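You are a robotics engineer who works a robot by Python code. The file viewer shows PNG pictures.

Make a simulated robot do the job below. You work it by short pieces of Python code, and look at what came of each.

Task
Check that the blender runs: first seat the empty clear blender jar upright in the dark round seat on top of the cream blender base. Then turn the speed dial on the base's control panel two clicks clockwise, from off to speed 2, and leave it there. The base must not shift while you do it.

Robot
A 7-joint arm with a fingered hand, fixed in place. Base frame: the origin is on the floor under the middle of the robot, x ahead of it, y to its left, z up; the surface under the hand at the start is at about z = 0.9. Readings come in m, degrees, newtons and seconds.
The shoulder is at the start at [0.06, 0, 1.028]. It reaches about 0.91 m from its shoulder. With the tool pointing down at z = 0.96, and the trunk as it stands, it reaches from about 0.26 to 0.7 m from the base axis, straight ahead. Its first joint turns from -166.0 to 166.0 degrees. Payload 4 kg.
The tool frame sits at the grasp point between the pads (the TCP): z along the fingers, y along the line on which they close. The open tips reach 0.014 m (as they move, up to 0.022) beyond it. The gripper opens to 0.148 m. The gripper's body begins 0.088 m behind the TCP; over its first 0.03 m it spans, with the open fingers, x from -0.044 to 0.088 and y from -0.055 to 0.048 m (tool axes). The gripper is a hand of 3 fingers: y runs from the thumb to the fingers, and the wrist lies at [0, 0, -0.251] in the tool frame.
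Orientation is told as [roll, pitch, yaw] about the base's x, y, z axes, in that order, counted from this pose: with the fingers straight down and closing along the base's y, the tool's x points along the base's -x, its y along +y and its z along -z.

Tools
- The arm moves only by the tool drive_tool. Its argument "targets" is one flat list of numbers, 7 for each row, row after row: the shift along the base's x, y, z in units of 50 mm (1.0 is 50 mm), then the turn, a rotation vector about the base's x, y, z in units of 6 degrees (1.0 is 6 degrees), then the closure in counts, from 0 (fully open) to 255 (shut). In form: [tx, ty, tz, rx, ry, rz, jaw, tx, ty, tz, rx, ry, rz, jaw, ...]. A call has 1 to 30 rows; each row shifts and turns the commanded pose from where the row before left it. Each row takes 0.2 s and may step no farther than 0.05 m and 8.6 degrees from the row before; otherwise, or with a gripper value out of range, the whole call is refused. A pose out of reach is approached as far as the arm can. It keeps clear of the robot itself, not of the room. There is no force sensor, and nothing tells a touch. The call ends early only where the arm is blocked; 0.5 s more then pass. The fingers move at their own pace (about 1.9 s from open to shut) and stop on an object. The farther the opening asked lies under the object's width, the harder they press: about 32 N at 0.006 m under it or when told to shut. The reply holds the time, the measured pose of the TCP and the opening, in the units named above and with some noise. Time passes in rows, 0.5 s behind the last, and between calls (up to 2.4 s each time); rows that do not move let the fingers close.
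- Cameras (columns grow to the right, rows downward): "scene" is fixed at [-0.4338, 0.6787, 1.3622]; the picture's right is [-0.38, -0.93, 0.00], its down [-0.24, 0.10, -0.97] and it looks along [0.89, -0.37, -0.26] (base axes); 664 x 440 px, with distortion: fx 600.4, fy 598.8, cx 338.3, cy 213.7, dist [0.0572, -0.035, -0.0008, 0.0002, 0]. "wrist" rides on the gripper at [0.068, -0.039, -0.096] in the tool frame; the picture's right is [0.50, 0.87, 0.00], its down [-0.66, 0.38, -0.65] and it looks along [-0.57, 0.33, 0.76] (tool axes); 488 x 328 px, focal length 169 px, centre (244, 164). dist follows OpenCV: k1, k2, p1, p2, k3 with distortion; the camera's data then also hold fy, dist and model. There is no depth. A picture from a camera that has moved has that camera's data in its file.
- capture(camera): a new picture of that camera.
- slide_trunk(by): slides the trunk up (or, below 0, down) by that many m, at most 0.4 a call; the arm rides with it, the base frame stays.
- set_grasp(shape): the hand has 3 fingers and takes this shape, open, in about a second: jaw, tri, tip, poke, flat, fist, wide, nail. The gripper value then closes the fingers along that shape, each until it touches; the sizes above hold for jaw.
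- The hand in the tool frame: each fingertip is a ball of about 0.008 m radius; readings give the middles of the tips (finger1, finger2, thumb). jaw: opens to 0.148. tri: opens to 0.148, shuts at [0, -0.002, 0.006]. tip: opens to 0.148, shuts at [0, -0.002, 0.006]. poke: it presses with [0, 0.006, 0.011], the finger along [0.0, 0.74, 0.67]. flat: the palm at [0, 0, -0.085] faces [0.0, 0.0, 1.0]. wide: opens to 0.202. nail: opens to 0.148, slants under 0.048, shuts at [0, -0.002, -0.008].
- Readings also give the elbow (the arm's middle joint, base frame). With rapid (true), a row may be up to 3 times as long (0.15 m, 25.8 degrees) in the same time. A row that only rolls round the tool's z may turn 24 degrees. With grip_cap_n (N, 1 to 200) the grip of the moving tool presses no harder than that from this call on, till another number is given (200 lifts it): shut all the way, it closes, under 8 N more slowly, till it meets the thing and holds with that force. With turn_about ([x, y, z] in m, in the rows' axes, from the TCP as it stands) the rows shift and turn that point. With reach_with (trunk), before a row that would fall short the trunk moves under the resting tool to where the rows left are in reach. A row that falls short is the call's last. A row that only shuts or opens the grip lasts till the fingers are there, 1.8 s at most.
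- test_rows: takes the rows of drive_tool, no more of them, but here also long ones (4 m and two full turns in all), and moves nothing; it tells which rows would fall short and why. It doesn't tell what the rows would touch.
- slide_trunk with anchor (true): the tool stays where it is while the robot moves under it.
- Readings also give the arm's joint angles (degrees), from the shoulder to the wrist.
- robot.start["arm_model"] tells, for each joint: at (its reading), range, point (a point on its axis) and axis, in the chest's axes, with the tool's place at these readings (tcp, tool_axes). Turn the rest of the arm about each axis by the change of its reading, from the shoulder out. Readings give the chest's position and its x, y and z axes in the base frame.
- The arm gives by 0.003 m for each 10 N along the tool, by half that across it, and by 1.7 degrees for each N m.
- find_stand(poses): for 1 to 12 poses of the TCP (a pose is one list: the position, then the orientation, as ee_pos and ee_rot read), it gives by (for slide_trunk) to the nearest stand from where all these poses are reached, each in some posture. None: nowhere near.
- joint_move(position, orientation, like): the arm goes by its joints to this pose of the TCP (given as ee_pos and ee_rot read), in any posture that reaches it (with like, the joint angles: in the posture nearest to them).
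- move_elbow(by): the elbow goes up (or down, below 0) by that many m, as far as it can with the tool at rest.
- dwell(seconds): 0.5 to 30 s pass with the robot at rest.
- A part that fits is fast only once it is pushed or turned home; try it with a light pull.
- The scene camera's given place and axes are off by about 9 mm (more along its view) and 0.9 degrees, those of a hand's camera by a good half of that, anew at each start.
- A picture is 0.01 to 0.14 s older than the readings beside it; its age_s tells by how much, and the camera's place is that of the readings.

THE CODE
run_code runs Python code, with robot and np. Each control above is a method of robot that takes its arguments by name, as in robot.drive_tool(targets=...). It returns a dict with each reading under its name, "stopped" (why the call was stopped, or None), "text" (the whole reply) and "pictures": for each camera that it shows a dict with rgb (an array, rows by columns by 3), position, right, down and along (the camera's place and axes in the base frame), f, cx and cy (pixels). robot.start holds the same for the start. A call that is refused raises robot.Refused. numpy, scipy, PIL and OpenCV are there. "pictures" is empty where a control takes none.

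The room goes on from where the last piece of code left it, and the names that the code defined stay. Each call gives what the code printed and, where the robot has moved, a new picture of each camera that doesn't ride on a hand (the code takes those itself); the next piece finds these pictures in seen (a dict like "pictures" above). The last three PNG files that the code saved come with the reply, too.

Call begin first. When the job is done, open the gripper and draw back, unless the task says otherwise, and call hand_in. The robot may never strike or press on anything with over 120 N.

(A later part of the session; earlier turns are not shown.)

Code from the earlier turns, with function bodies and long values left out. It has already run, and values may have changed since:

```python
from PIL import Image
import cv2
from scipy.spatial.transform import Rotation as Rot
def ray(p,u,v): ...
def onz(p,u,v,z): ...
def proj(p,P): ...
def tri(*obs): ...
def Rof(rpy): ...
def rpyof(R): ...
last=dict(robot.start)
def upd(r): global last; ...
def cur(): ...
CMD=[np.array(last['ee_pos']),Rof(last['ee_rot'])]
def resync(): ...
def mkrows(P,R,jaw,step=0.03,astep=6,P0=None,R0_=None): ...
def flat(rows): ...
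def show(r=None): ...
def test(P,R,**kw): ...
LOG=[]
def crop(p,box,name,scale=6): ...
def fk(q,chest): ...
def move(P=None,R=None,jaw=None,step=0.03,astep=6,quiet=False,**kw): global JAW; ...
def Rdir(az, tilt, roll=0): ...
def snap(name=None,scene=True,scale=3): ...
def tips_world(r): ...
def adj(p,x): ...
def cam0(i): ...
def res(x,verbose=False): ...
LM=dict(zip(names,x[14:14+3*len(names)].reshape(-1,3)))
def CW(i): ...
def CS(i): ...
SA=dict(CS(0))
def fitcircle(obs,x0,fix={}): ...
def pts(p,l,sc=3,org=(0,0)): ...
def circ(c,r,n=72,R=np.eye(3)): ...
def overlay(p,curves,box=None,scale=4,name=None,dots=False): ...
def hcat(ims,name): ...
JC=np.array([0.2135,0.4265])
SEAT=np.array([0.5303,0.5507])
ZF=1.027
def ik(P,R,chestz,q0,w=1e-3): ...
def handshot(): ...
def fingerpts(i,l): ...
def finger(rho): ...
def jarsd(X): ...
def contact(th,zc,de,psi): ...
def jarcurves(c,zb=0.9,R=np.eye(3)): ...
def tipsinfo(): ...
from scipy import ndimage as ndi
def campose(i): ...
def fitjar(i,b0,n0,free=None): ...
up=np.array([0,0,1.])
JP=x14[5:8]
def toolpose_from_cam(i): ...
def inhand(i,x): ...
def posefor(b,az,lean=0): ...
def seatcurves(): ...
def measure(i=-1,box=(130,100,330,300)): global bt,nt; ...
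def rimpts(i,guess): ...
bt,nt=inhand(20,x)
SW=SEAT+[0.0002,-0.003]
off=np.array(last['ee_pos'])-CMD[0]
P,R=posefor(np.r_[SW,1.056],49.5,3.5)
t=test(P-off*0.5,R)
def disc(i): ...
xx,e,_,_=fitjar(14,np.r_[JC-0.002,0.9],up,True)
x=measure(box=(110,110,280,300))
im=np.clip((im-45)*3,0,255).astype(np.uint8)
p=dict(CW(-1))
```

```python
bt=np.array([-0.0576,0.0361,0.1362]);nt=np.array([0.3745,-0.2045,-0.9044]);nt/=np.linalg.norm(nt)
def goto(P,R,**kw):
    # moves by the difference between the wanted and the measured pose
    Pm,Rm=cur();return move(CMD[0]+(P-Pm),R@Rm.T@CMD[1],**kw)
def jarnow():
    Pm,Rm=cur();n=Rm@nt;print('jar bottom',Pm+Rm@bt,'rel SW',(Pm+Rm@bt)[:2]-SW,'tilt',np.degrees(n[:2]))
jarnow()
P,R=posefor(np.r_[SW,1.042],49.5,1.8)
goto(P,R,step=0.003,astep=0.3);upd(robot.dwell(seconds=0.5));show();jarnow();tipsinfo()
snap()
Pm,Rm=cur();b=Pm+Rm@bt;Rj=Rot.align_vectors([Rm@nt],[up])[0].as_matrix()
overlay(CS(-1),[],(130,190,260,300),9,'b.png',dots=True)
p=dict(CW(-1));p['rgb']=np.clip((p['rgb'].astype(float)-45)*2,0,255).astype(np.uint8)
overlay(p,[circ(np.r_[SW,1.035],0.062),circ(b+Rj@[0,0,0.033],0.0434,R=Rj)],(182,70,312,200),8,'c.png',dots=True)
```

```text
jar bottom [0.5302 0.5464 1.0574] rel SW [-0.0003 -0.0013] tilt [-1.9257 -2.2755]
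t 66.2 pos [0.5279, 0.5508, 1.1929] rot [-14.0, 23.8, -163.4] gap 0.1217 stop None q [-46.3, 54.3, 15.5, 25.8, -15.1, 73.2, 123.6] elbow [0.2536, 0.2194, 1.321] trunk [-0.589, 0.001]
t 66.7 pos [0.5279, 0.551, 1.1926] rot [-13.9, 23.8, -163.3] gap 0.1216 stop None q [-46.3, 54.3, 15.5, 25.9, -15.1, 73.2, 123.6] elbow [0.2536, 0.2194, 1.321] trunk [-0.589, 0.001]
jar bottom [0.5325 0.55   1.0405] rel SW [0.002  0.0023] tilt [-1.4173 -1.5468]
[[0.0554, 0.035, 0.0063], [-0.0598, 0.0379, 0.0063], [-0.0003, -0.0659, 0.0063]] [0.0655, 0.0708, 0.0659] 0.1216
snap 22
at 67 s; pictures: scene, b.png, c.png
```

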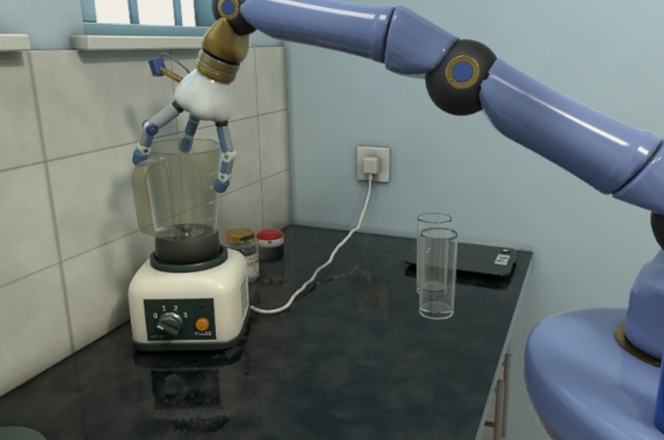

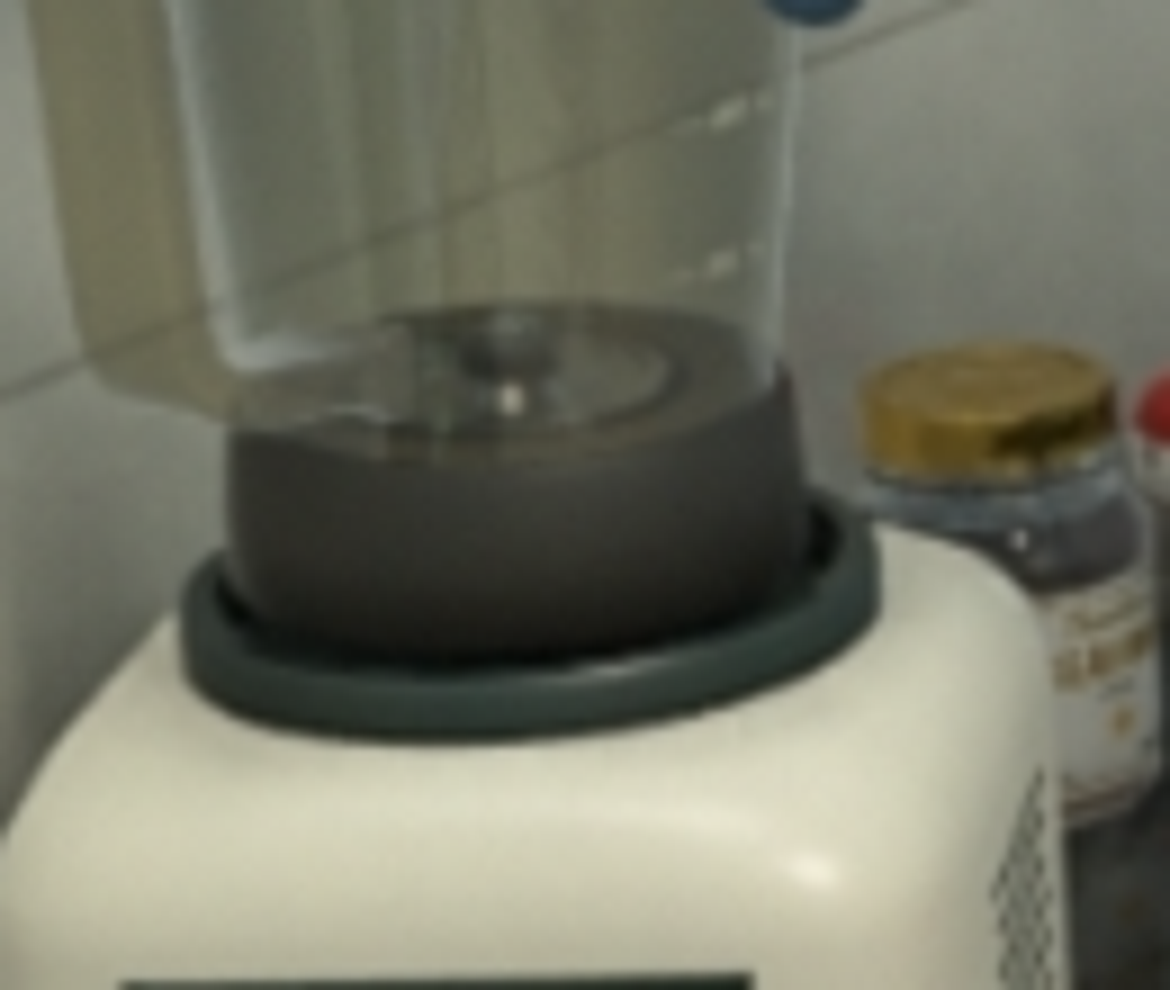

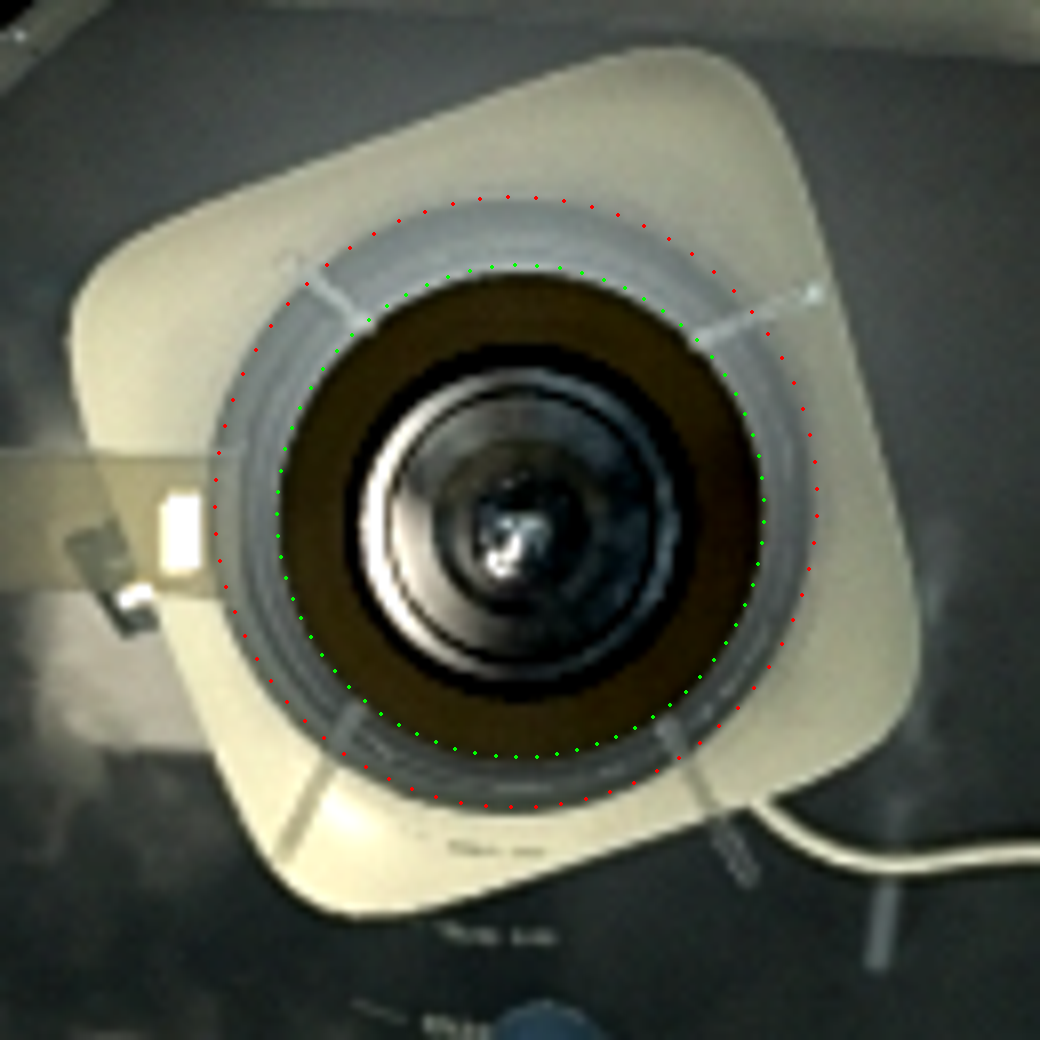

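```python
P,R=posefor(np.r_[SW+[0.0003,0.0003],1.039],49.5,1.7)
goto(P,R,step=0.001,astep=0.3,quiet=True);jarnow()
P,R=posefor(np.r_[SW+[0.0003,0.0003],1.0295],49.5,1.2)
goto(P,R,step=0.0015,astep=0.2);upd(robot.dwell(seconds=0.5));show();jarnow();tipsinfo()
snap()
def look2():
    Pm,Rm=cur();b=Pm+Rm@bt;Rj=Rot.align_vectors([Rm@nt],[up])[0].as_matrix()
    overlay(CS(-1),[],(120,190,260,360),7,'b.png',dots=True)
    p=dict(CW(-1));p['rgb']=np.clip((p['rgb'].astype(float)-45)*2,0,255).astype(np.uint8)
    overlay(p,[circ(np.r_[SW,1.035],0.062),circ(b+Rj@[0,0,0.033],0.0434,R=Rj)],(182,70,312,200),8,'c.png',dots=True)
look2()
```

```text
jar bottom [0.5282 0.5474 1.0386] rel SW [-0.0023 -0.0003] tilt [-0.868  -1.2874]
t 69.8 pos [0.5274, 0.5516, 1.181] rot [-13.7, 23.2, -163.2] gap 0.1215 stop None q [-46.3, 55.2, 15.4, 25.8, -14.9, 73.0, 123.5] elbow [0.2579, 0.2216, 1.32] trunk [-0.589, 0.001]
t 70.3 pos [0.5277, 0.5515, 1.1813] rot [-13.7, 23.2, -163.2] gap 0.1215 stop None q [-46.2, 55.3, 15.4, 25.7, -14.9, 73.1, 123.5] elbow [0.2579, 0.2216, 1.32] trunk [-0.589, 0.001]
jar bottom [0.531  0.5495 1.0291] rel SW [0.0005 0.0018] tilt [-0.8954 -1.1989]
[[0.0554, 0.035, 0.0063], [-0.0598, 0.0379, 0.0063], [-0.0004, -0.0649, 0.0071]] [0.0655, 0.0708, 0.0649] 0.1215
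snap 23
at 70 s; pictures: scene, b.png, c.png
```

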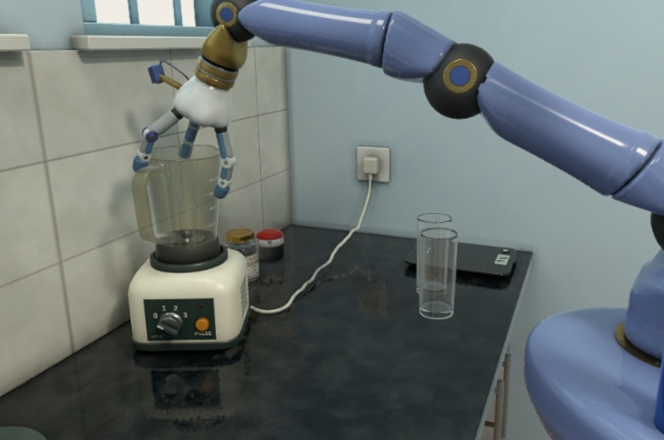

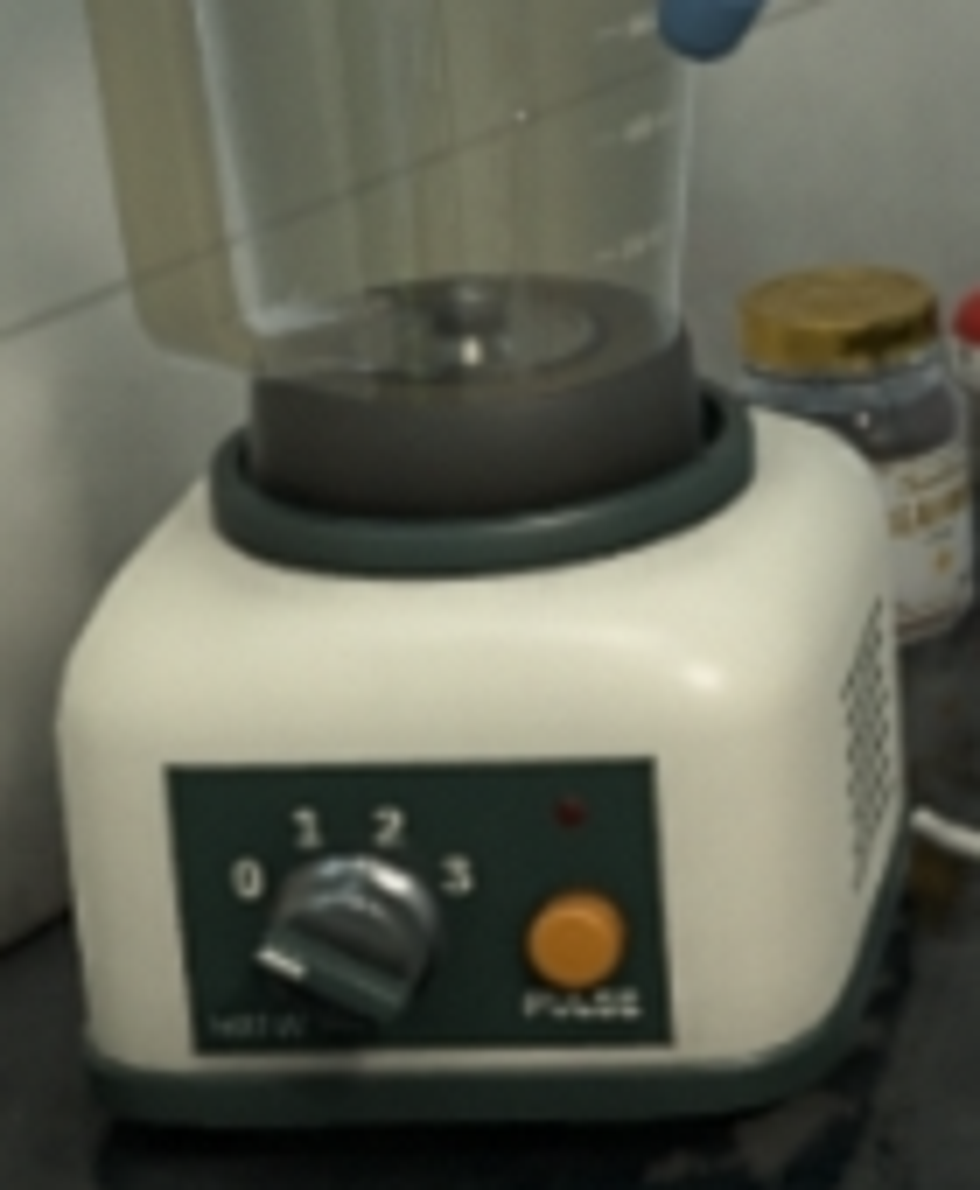

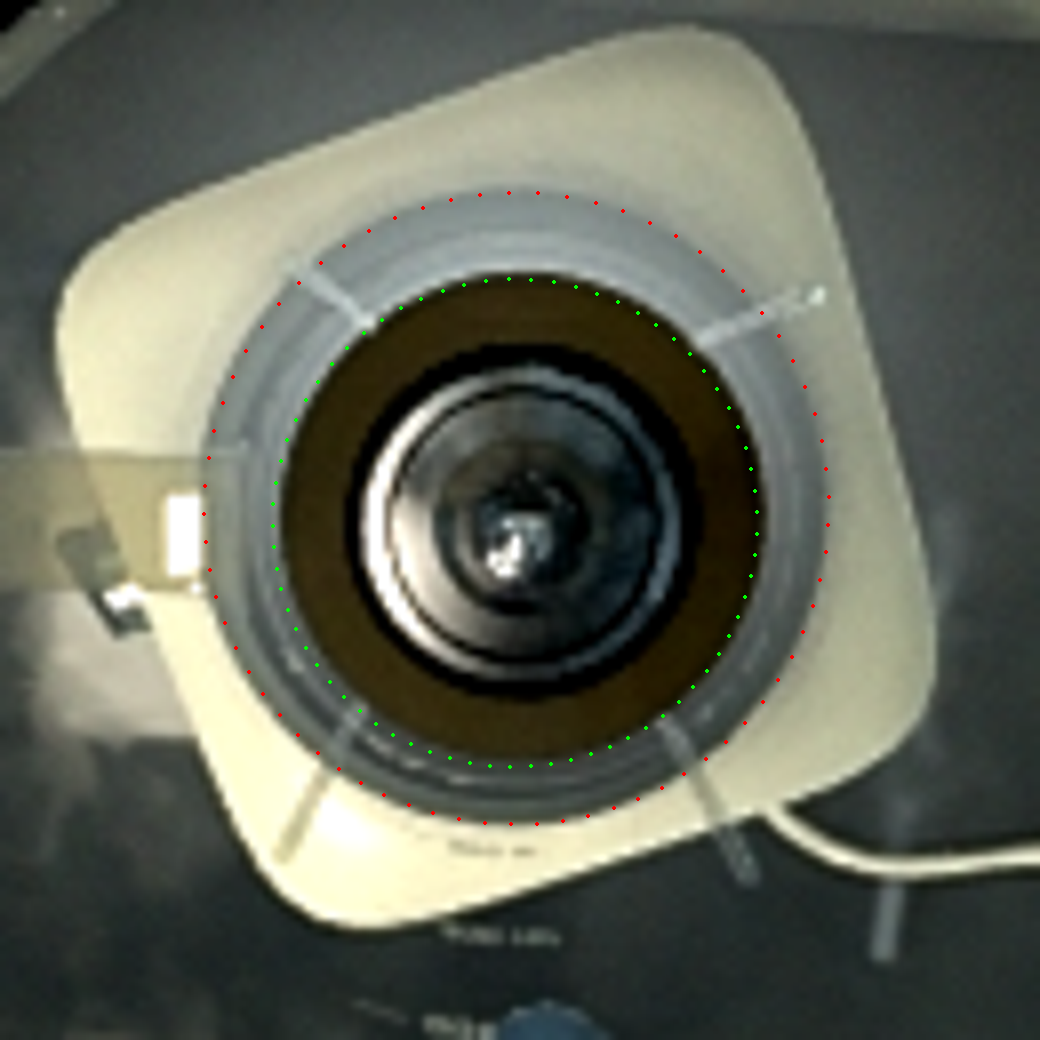

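```python
def shift(a,b,box):
    x0,y0,x1,y1=box
    A=cv2.cvtColor(a,cv2.COLOR_RGB2GRAY).astype(np.float32)[y0:y1,x0:x1];B=cv2.cvtColor(b,cv2.COLOR_RGB2GRAY).astype(np.float32)
    W=np.array([[1,0,x0],[0,1,y0]],np.float32)
    cc,W=cv2.findTransformECC(A,B,W,cv2.MOTION_TRANSLATION,(3,100,1e-6),None,3)
    return (W[:,2]-[x0,y0]).round(2),round(cc,3)
def cmp(i,j=-1):
    a,b=LOG[i]['s']['rgb'],LOG[j]['s']['rgb']
    print('jar',shift(a,b,(150,222,222,248)),'base',shift(LOG[0]['s']['rgb'],b,(128,290,250,350)),'wall',shift(LOG[0]['s']['rgb'],b,(345,135,400,190)))
for k in range(2):
    move(CMD[0]+[0,0,-0.002],step=0.001,quiet=True);upd(robot.dwell(seconds=0.5));jarnow();tipsinfo();snap();cmp(-2)
    print('in wrist',shift(LOG[-2]['w']['rgb'],LOG[-1]['w']['rgb'],(222,112,272,160)))
look2()
```

```text
jar bottom [0.5312 0.5483 1.0295] rel SW [0.0007 0.0006] tilt [-0.8954 -1.1989]
[[0.0554, 0.035, 0.0063], [-0.0598, 0.0379, 0.0063], [-0.0004, -0.0649, 0.0071]] [0.0655, 0.0708, 0.0649] 0.1215
snap 24
jar (array([0.29, 0.88]), 0.997) base (array([ 0.04, -0.02]), 1.0) wall (array([-0.02,  0.03]), 0.985)
in wrist (array([0.02, 0.02]), 0.999)
jar bottom [0.5306 0.5476 1.0281] rel SW [ 0.0001 -0.0001] tilt [-0.9614 -1.318 ]
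[[0.0554, 0.035, 0.0063], [-0.0598, 0.0379, 0.0063], [-0.0004, -0.0649, 0.0071]] [0.0655, 0.0708, 0.0649] 0.1215
snap 25
jar (array([0.72, 0.14]), 0.997) base (array([ 0.01, -0.03]), 0.999) wall (array([-0.01,  0.04]), 0.985)
in wrist (array([ 0.04, -0.1 ]), 0.997)
at 73 s; pictures: scene, b.png, c.png
```

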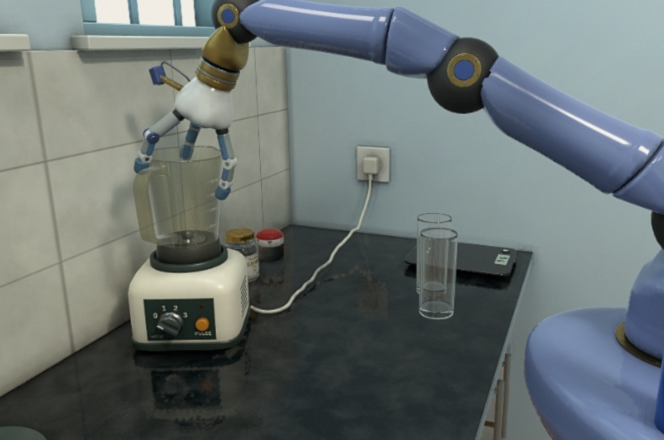

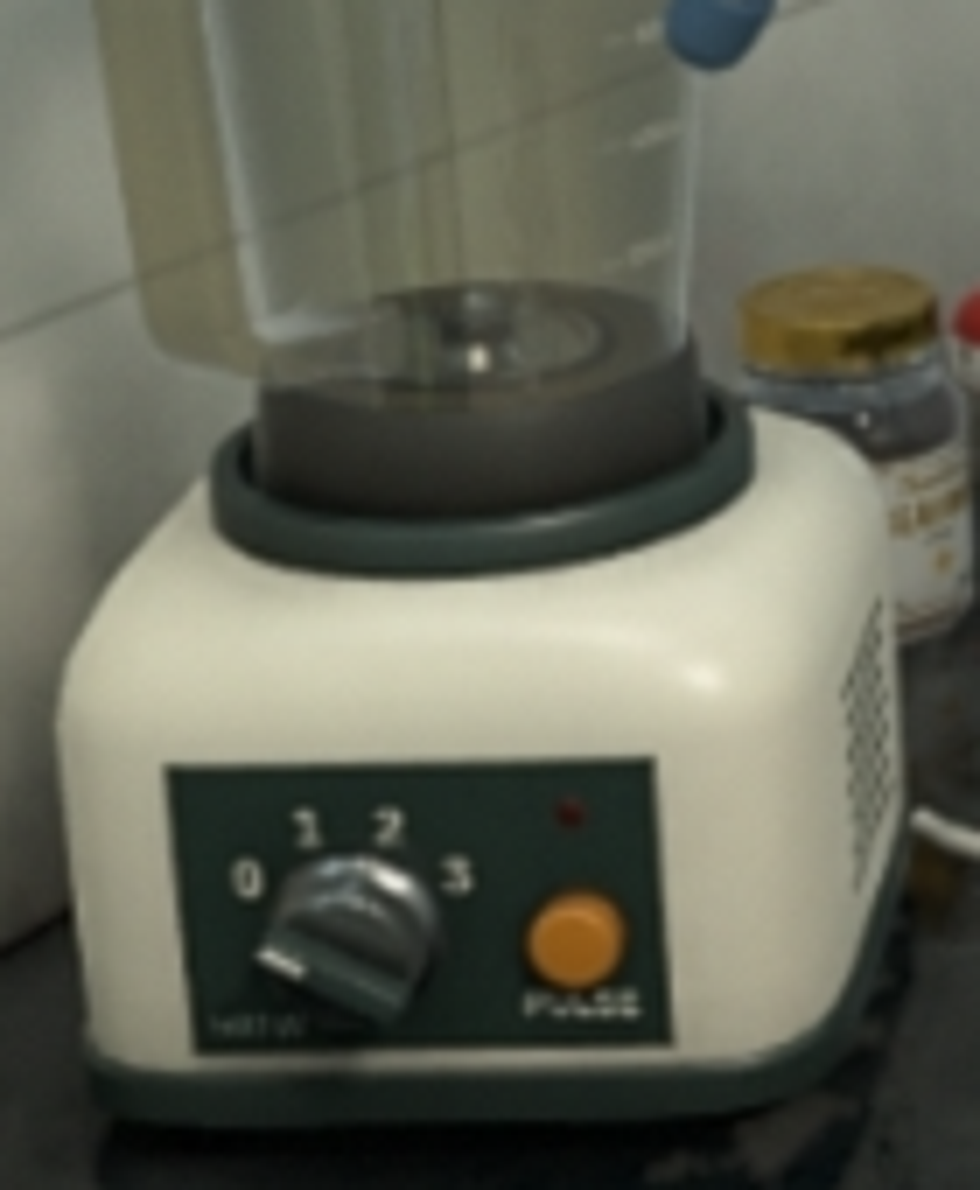

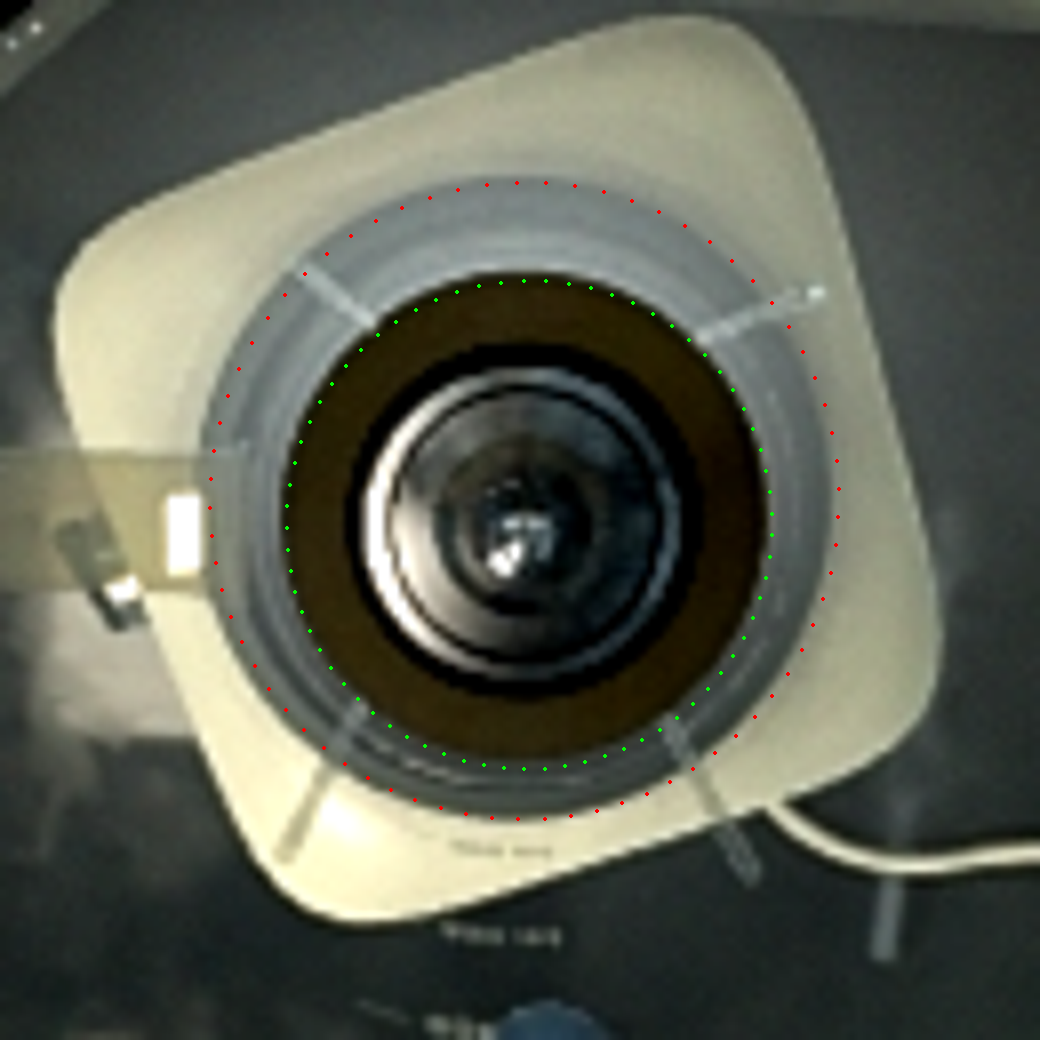

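```python
for cap in (10,3):
    move(jaw=255,quiet=True,grip_cap_n=cap)
tipsinfo()
move(jaw=90,quiet=True);tipsinfo()
move(jaw=70,quiet=True);tipsinfo()
move(jaw=35,quiet=True);upd(robot.dwell(seconds=0.5));show();tipsinfo()
snap('w1.png');cmp(-2)
overlay(CS(-1),jarcurves(SEAT,ZF),(110,100,270,360),5,'b.png',dots=True)
```

```text
[[0.0572, 0.0338, 0.0076], [-0.0614, 0.0375, 0.0058], [0.0003, -0.0695, 0.0066]] [0.0664, 0.0719, 0.0695] 0.1235
[[0.0606, 0.0351, 0.0059], [-0.0619, 0.0365, 0.0054], [0.0006, -0.0742, 0.0059]] [0.07, 0.0719, 0.0742] 0.1297
[[0.0699, 0.0403, 0.006], [-0.0695, 0.0407, 0.0056], [0.0002, -0.081, 0.0054]] [0.0807, 0.0805, 0.081] 0.1464
t 78.3 pos [0.527, 0.5496, 1.1789] rot [-13.8, 23.2, -163.2] gap 0.1729 stop None q [-45.8, 53.9, 15.4, 29.1, -14.8, 71.2, 123.9] elbow [0.2563, 0.219, 1.3246] trunk [-0.589, 0.001]
[[0.0822, 0.0481, -0.0023], [-0.0818, 0.0476, -0.0031], [0.0003, -0.0951, -0.0018]] [0.0952, 0.0946, 0.0951] 0.1729
snap 26
jar (array([-0.28,  0.7 ]), 0.978) base (array([ 0.03, -0.02]), 0.999) wall (array([-0.03,  0.01]), 0.985)
at 78 s; pictures: scene, w1.png, b.png
```

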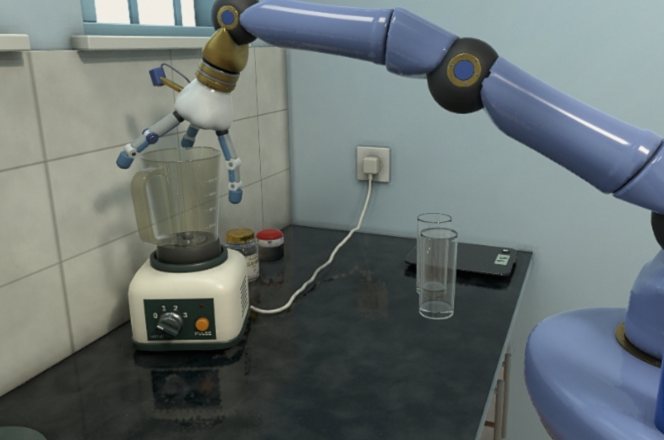

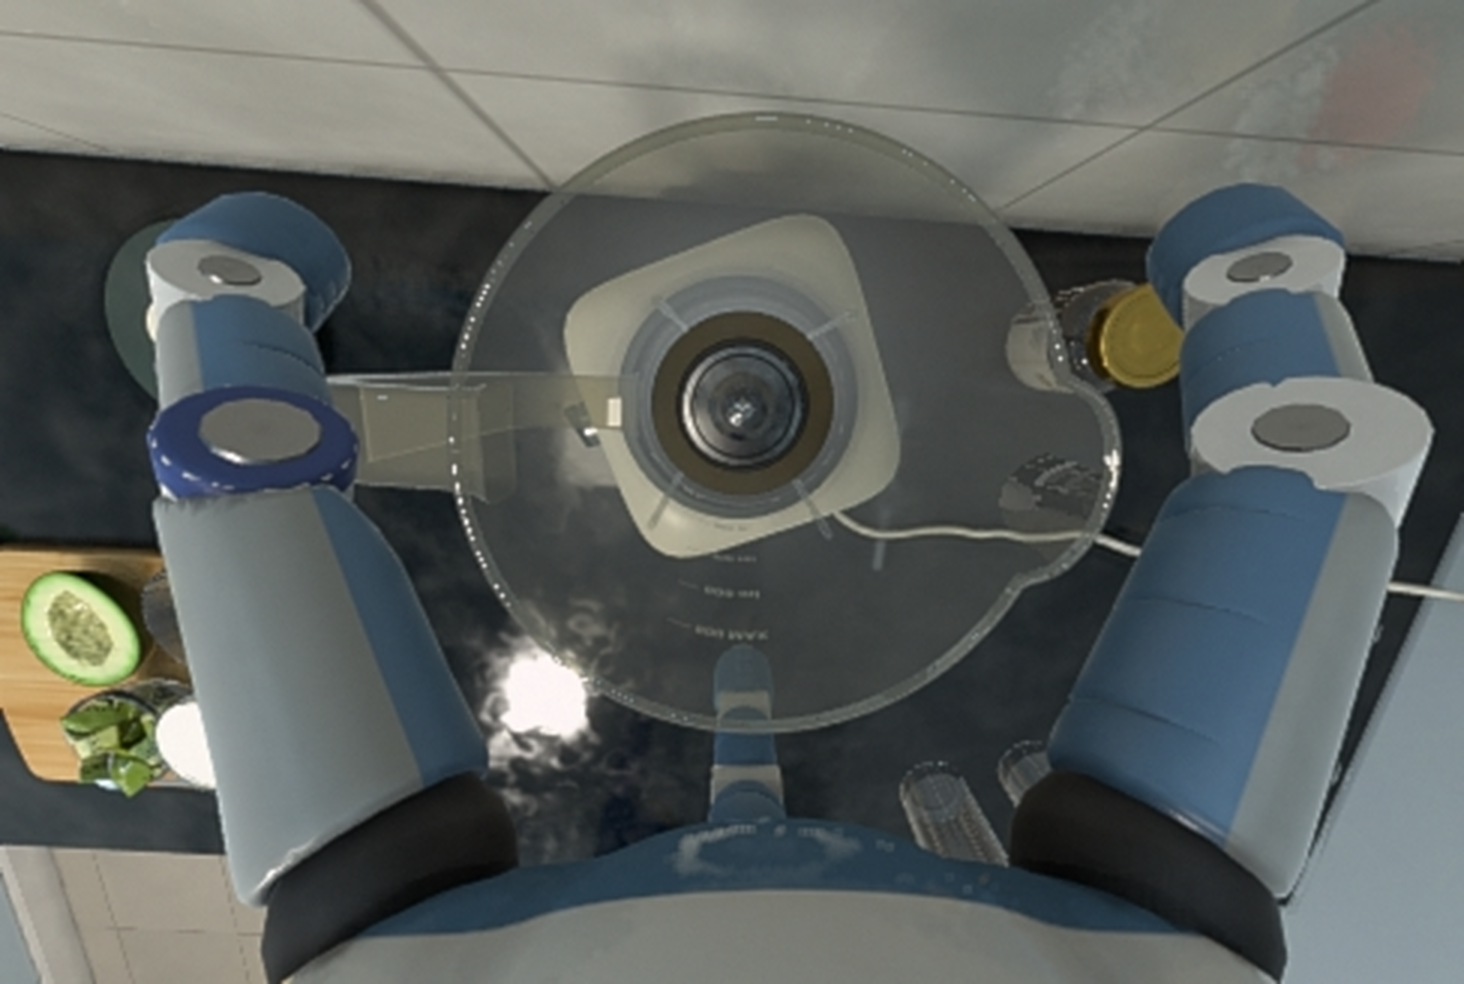

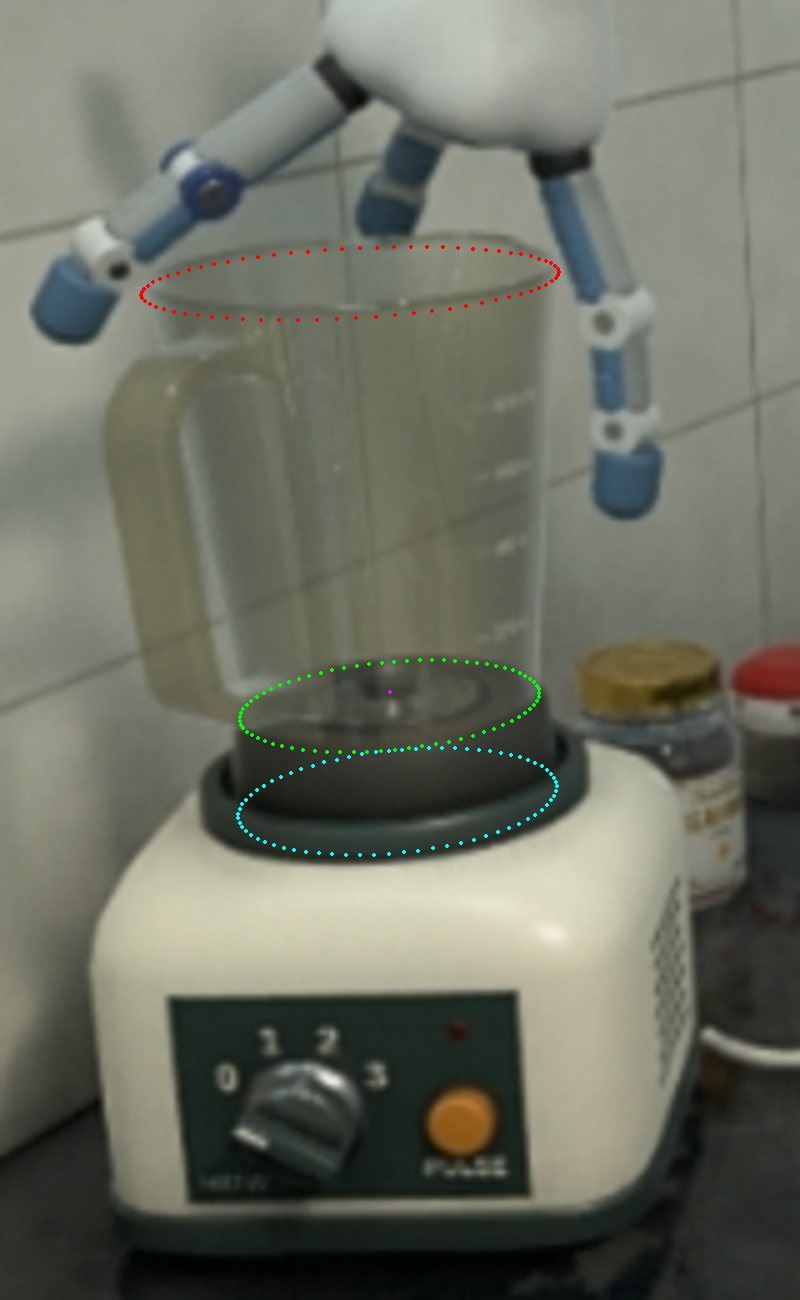

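```python
P1=CMD[0]-0.05*CMD[1][:,2]-0.004*np.array([0.65,0.76,0])
print(test(P1,CMD[1]))
move(P1,step=0.008)
P2=P1+np.array([-0.65*0.05,-0.76*0.05,0.025])
print(test(P2,CMD[1]))
move(P2,step=0.012)
snap('w1.png');cmp(26)
move([0.33,0.40,1.25],step=0.025)
snap('w2.png');cmp(26)
```

```text
every row is in reach
fingertips at the last pose, as now bent (base frame): [[0.598, 0.508, 1.247], [0.454, 0.465, 1.183], [0.473, 0.615, 1.245]]
t 80.0 pos [0.5099, 0.5282, 1.2242] rot [-13.7, 23.2, -163.2] gap 0.1729 stop None q [-44.8, 46.3, 15.6, 35.5, -13.8, 72.5, 124.4] elbow [0.2453, 0.1947, 1.3594] trunk [-0.589, 0.001]
every row is in reach
fingertips at the last pose, as now bent (base frame): [[0.566, 0.47, 1.272], [0.421, 0.427, 1.208], [0.441, 0.578, 1.271]]
t 81.5 pos [0.4745, 0.4926, 1.2486] rot [-13.8, 23.2, -163.4] gap 0.1729 stop None q [-41.6, 32.6, 16.2, 55.3, -11.8, 66.5, 125.9] elbow [0.2116, 0.1494, 1.4192] trunk [-0.589, 0.001]
snap 27
jar (array([-0.1 , -0.03]), 0.975) base (array([ 0.02, -0.02]), 1.0) wall (array([-0.05,  0.04]), 0.985)
t 83.5 pos [0.3287, 0.3978, 1.2521] rot [-13.5, 23.3, -163.2] gap 0.1729 stop None q [-40.8, 1.3, 18.1, 97.6, -6.4, 54.9, 131.6] elbow [0.0873, 0.0371, 1.4877] trunk [-0.589, 0.001]
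snap 28
jar (array([-0.02, -0.11]), 0.979) base (array([ 0.02, -0.03]), 0.999) wall (array([-0.17, -0.04]), 0.633)
at 83 s; pictures: scene, w1.png, w2.png
```

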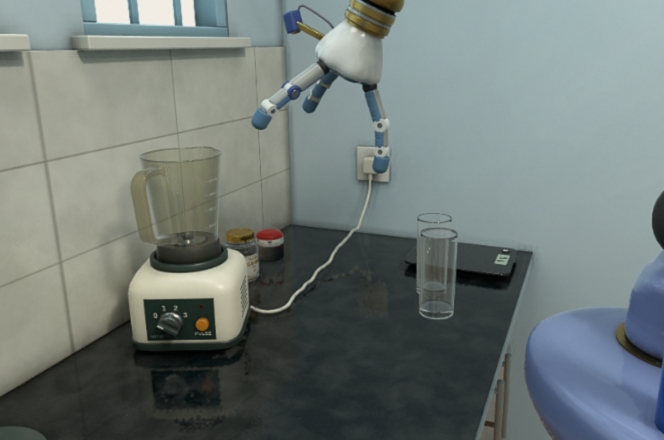

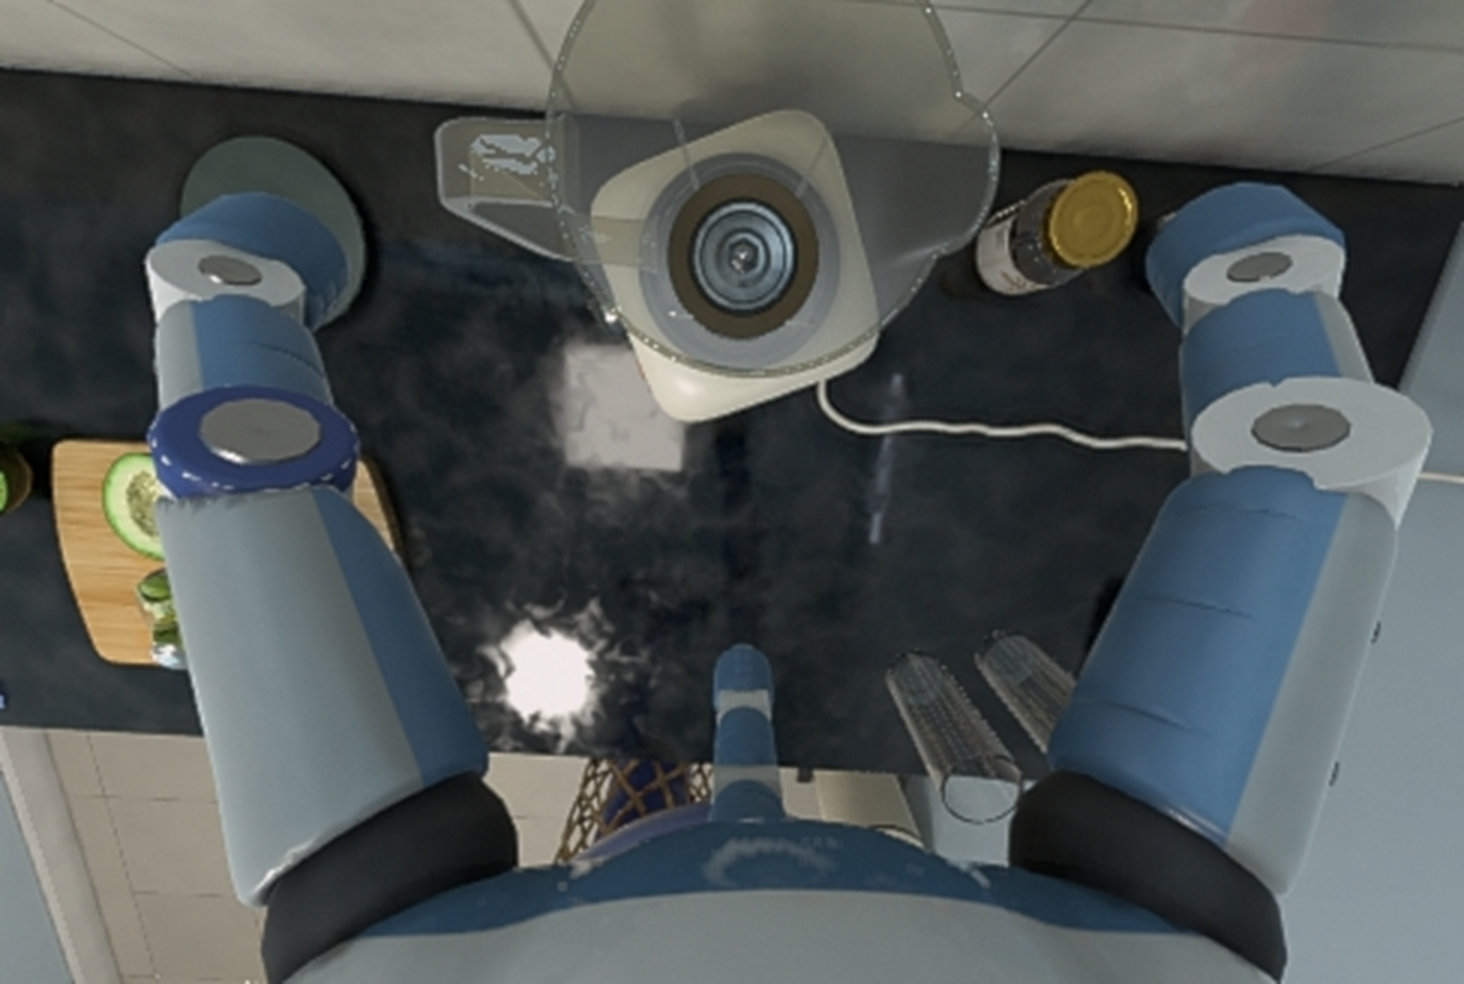

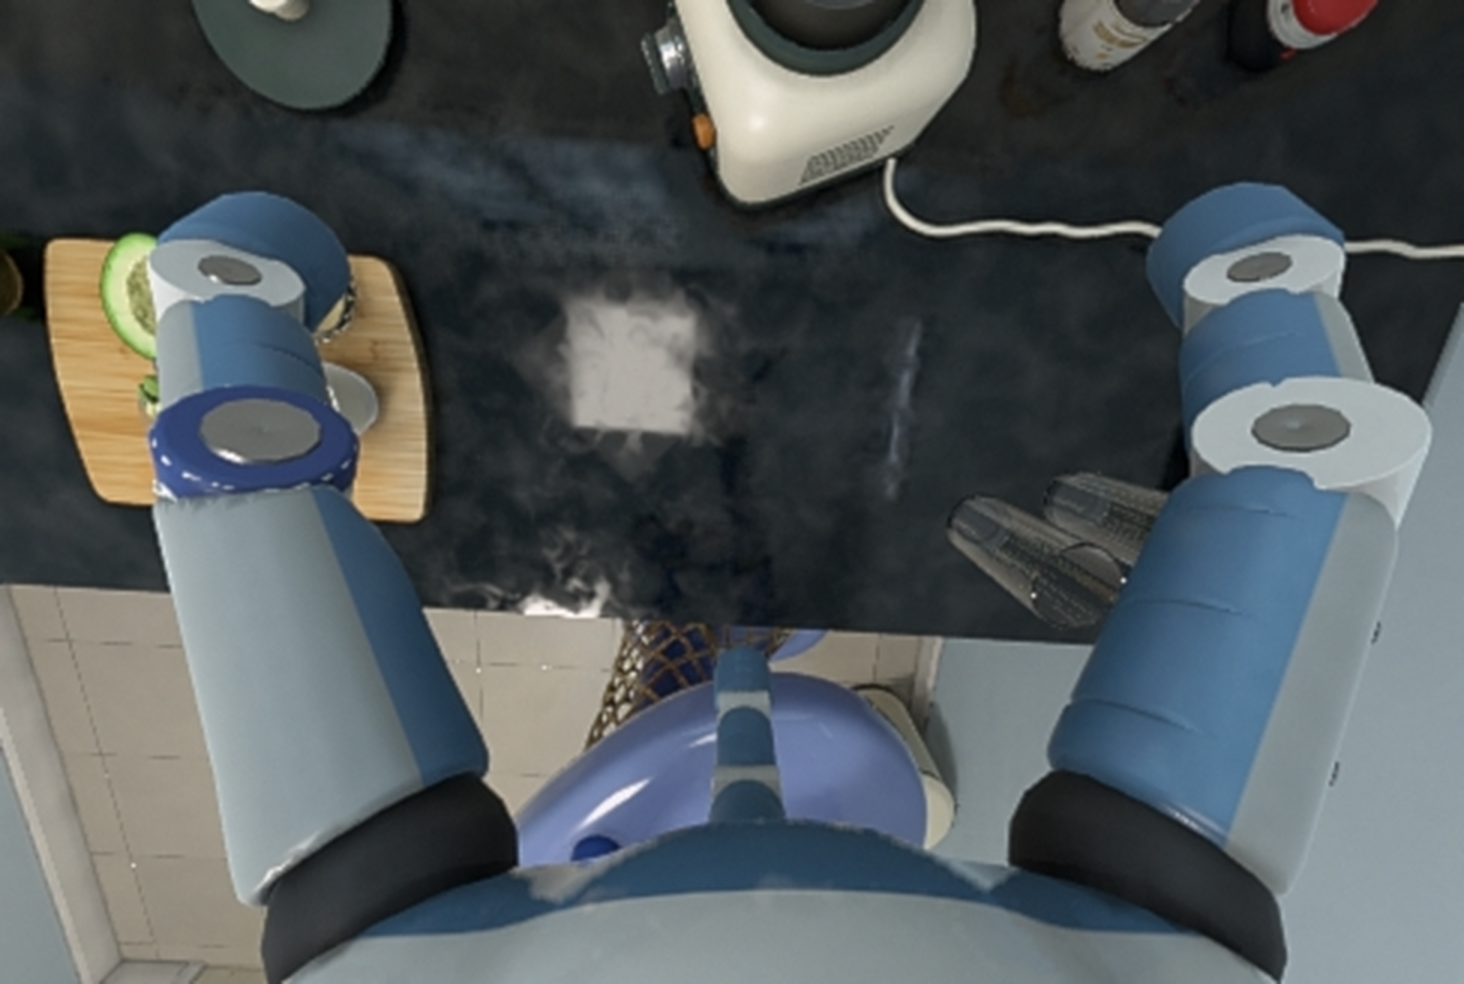

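```python
hcat([overlay(CW(6),[],(235,0,325,100),9),overlay(CW(7),[],(180,0,290,60),9)],'a.png')
hcat([overlay(CW(5),[],(270,10,325,90),10),overlay(CW(4),[],(200,40,255,120),10),overlay(CW(28),[],(205,0,255,60),10)],'b.png')
avg2=np.mean([LOG[i]['s']['rgb'].astype(float) for i in range(0,29)],0)
SB=dict(SA);SB['rgb']=np.clip((avg2/255)**0.7*290,0,255).astype(np.uint8)
crop(SB,(138,292,222,346),'c.png',16)
```

```text
at 83 s; pictures: a.png, b.png, c.png
```

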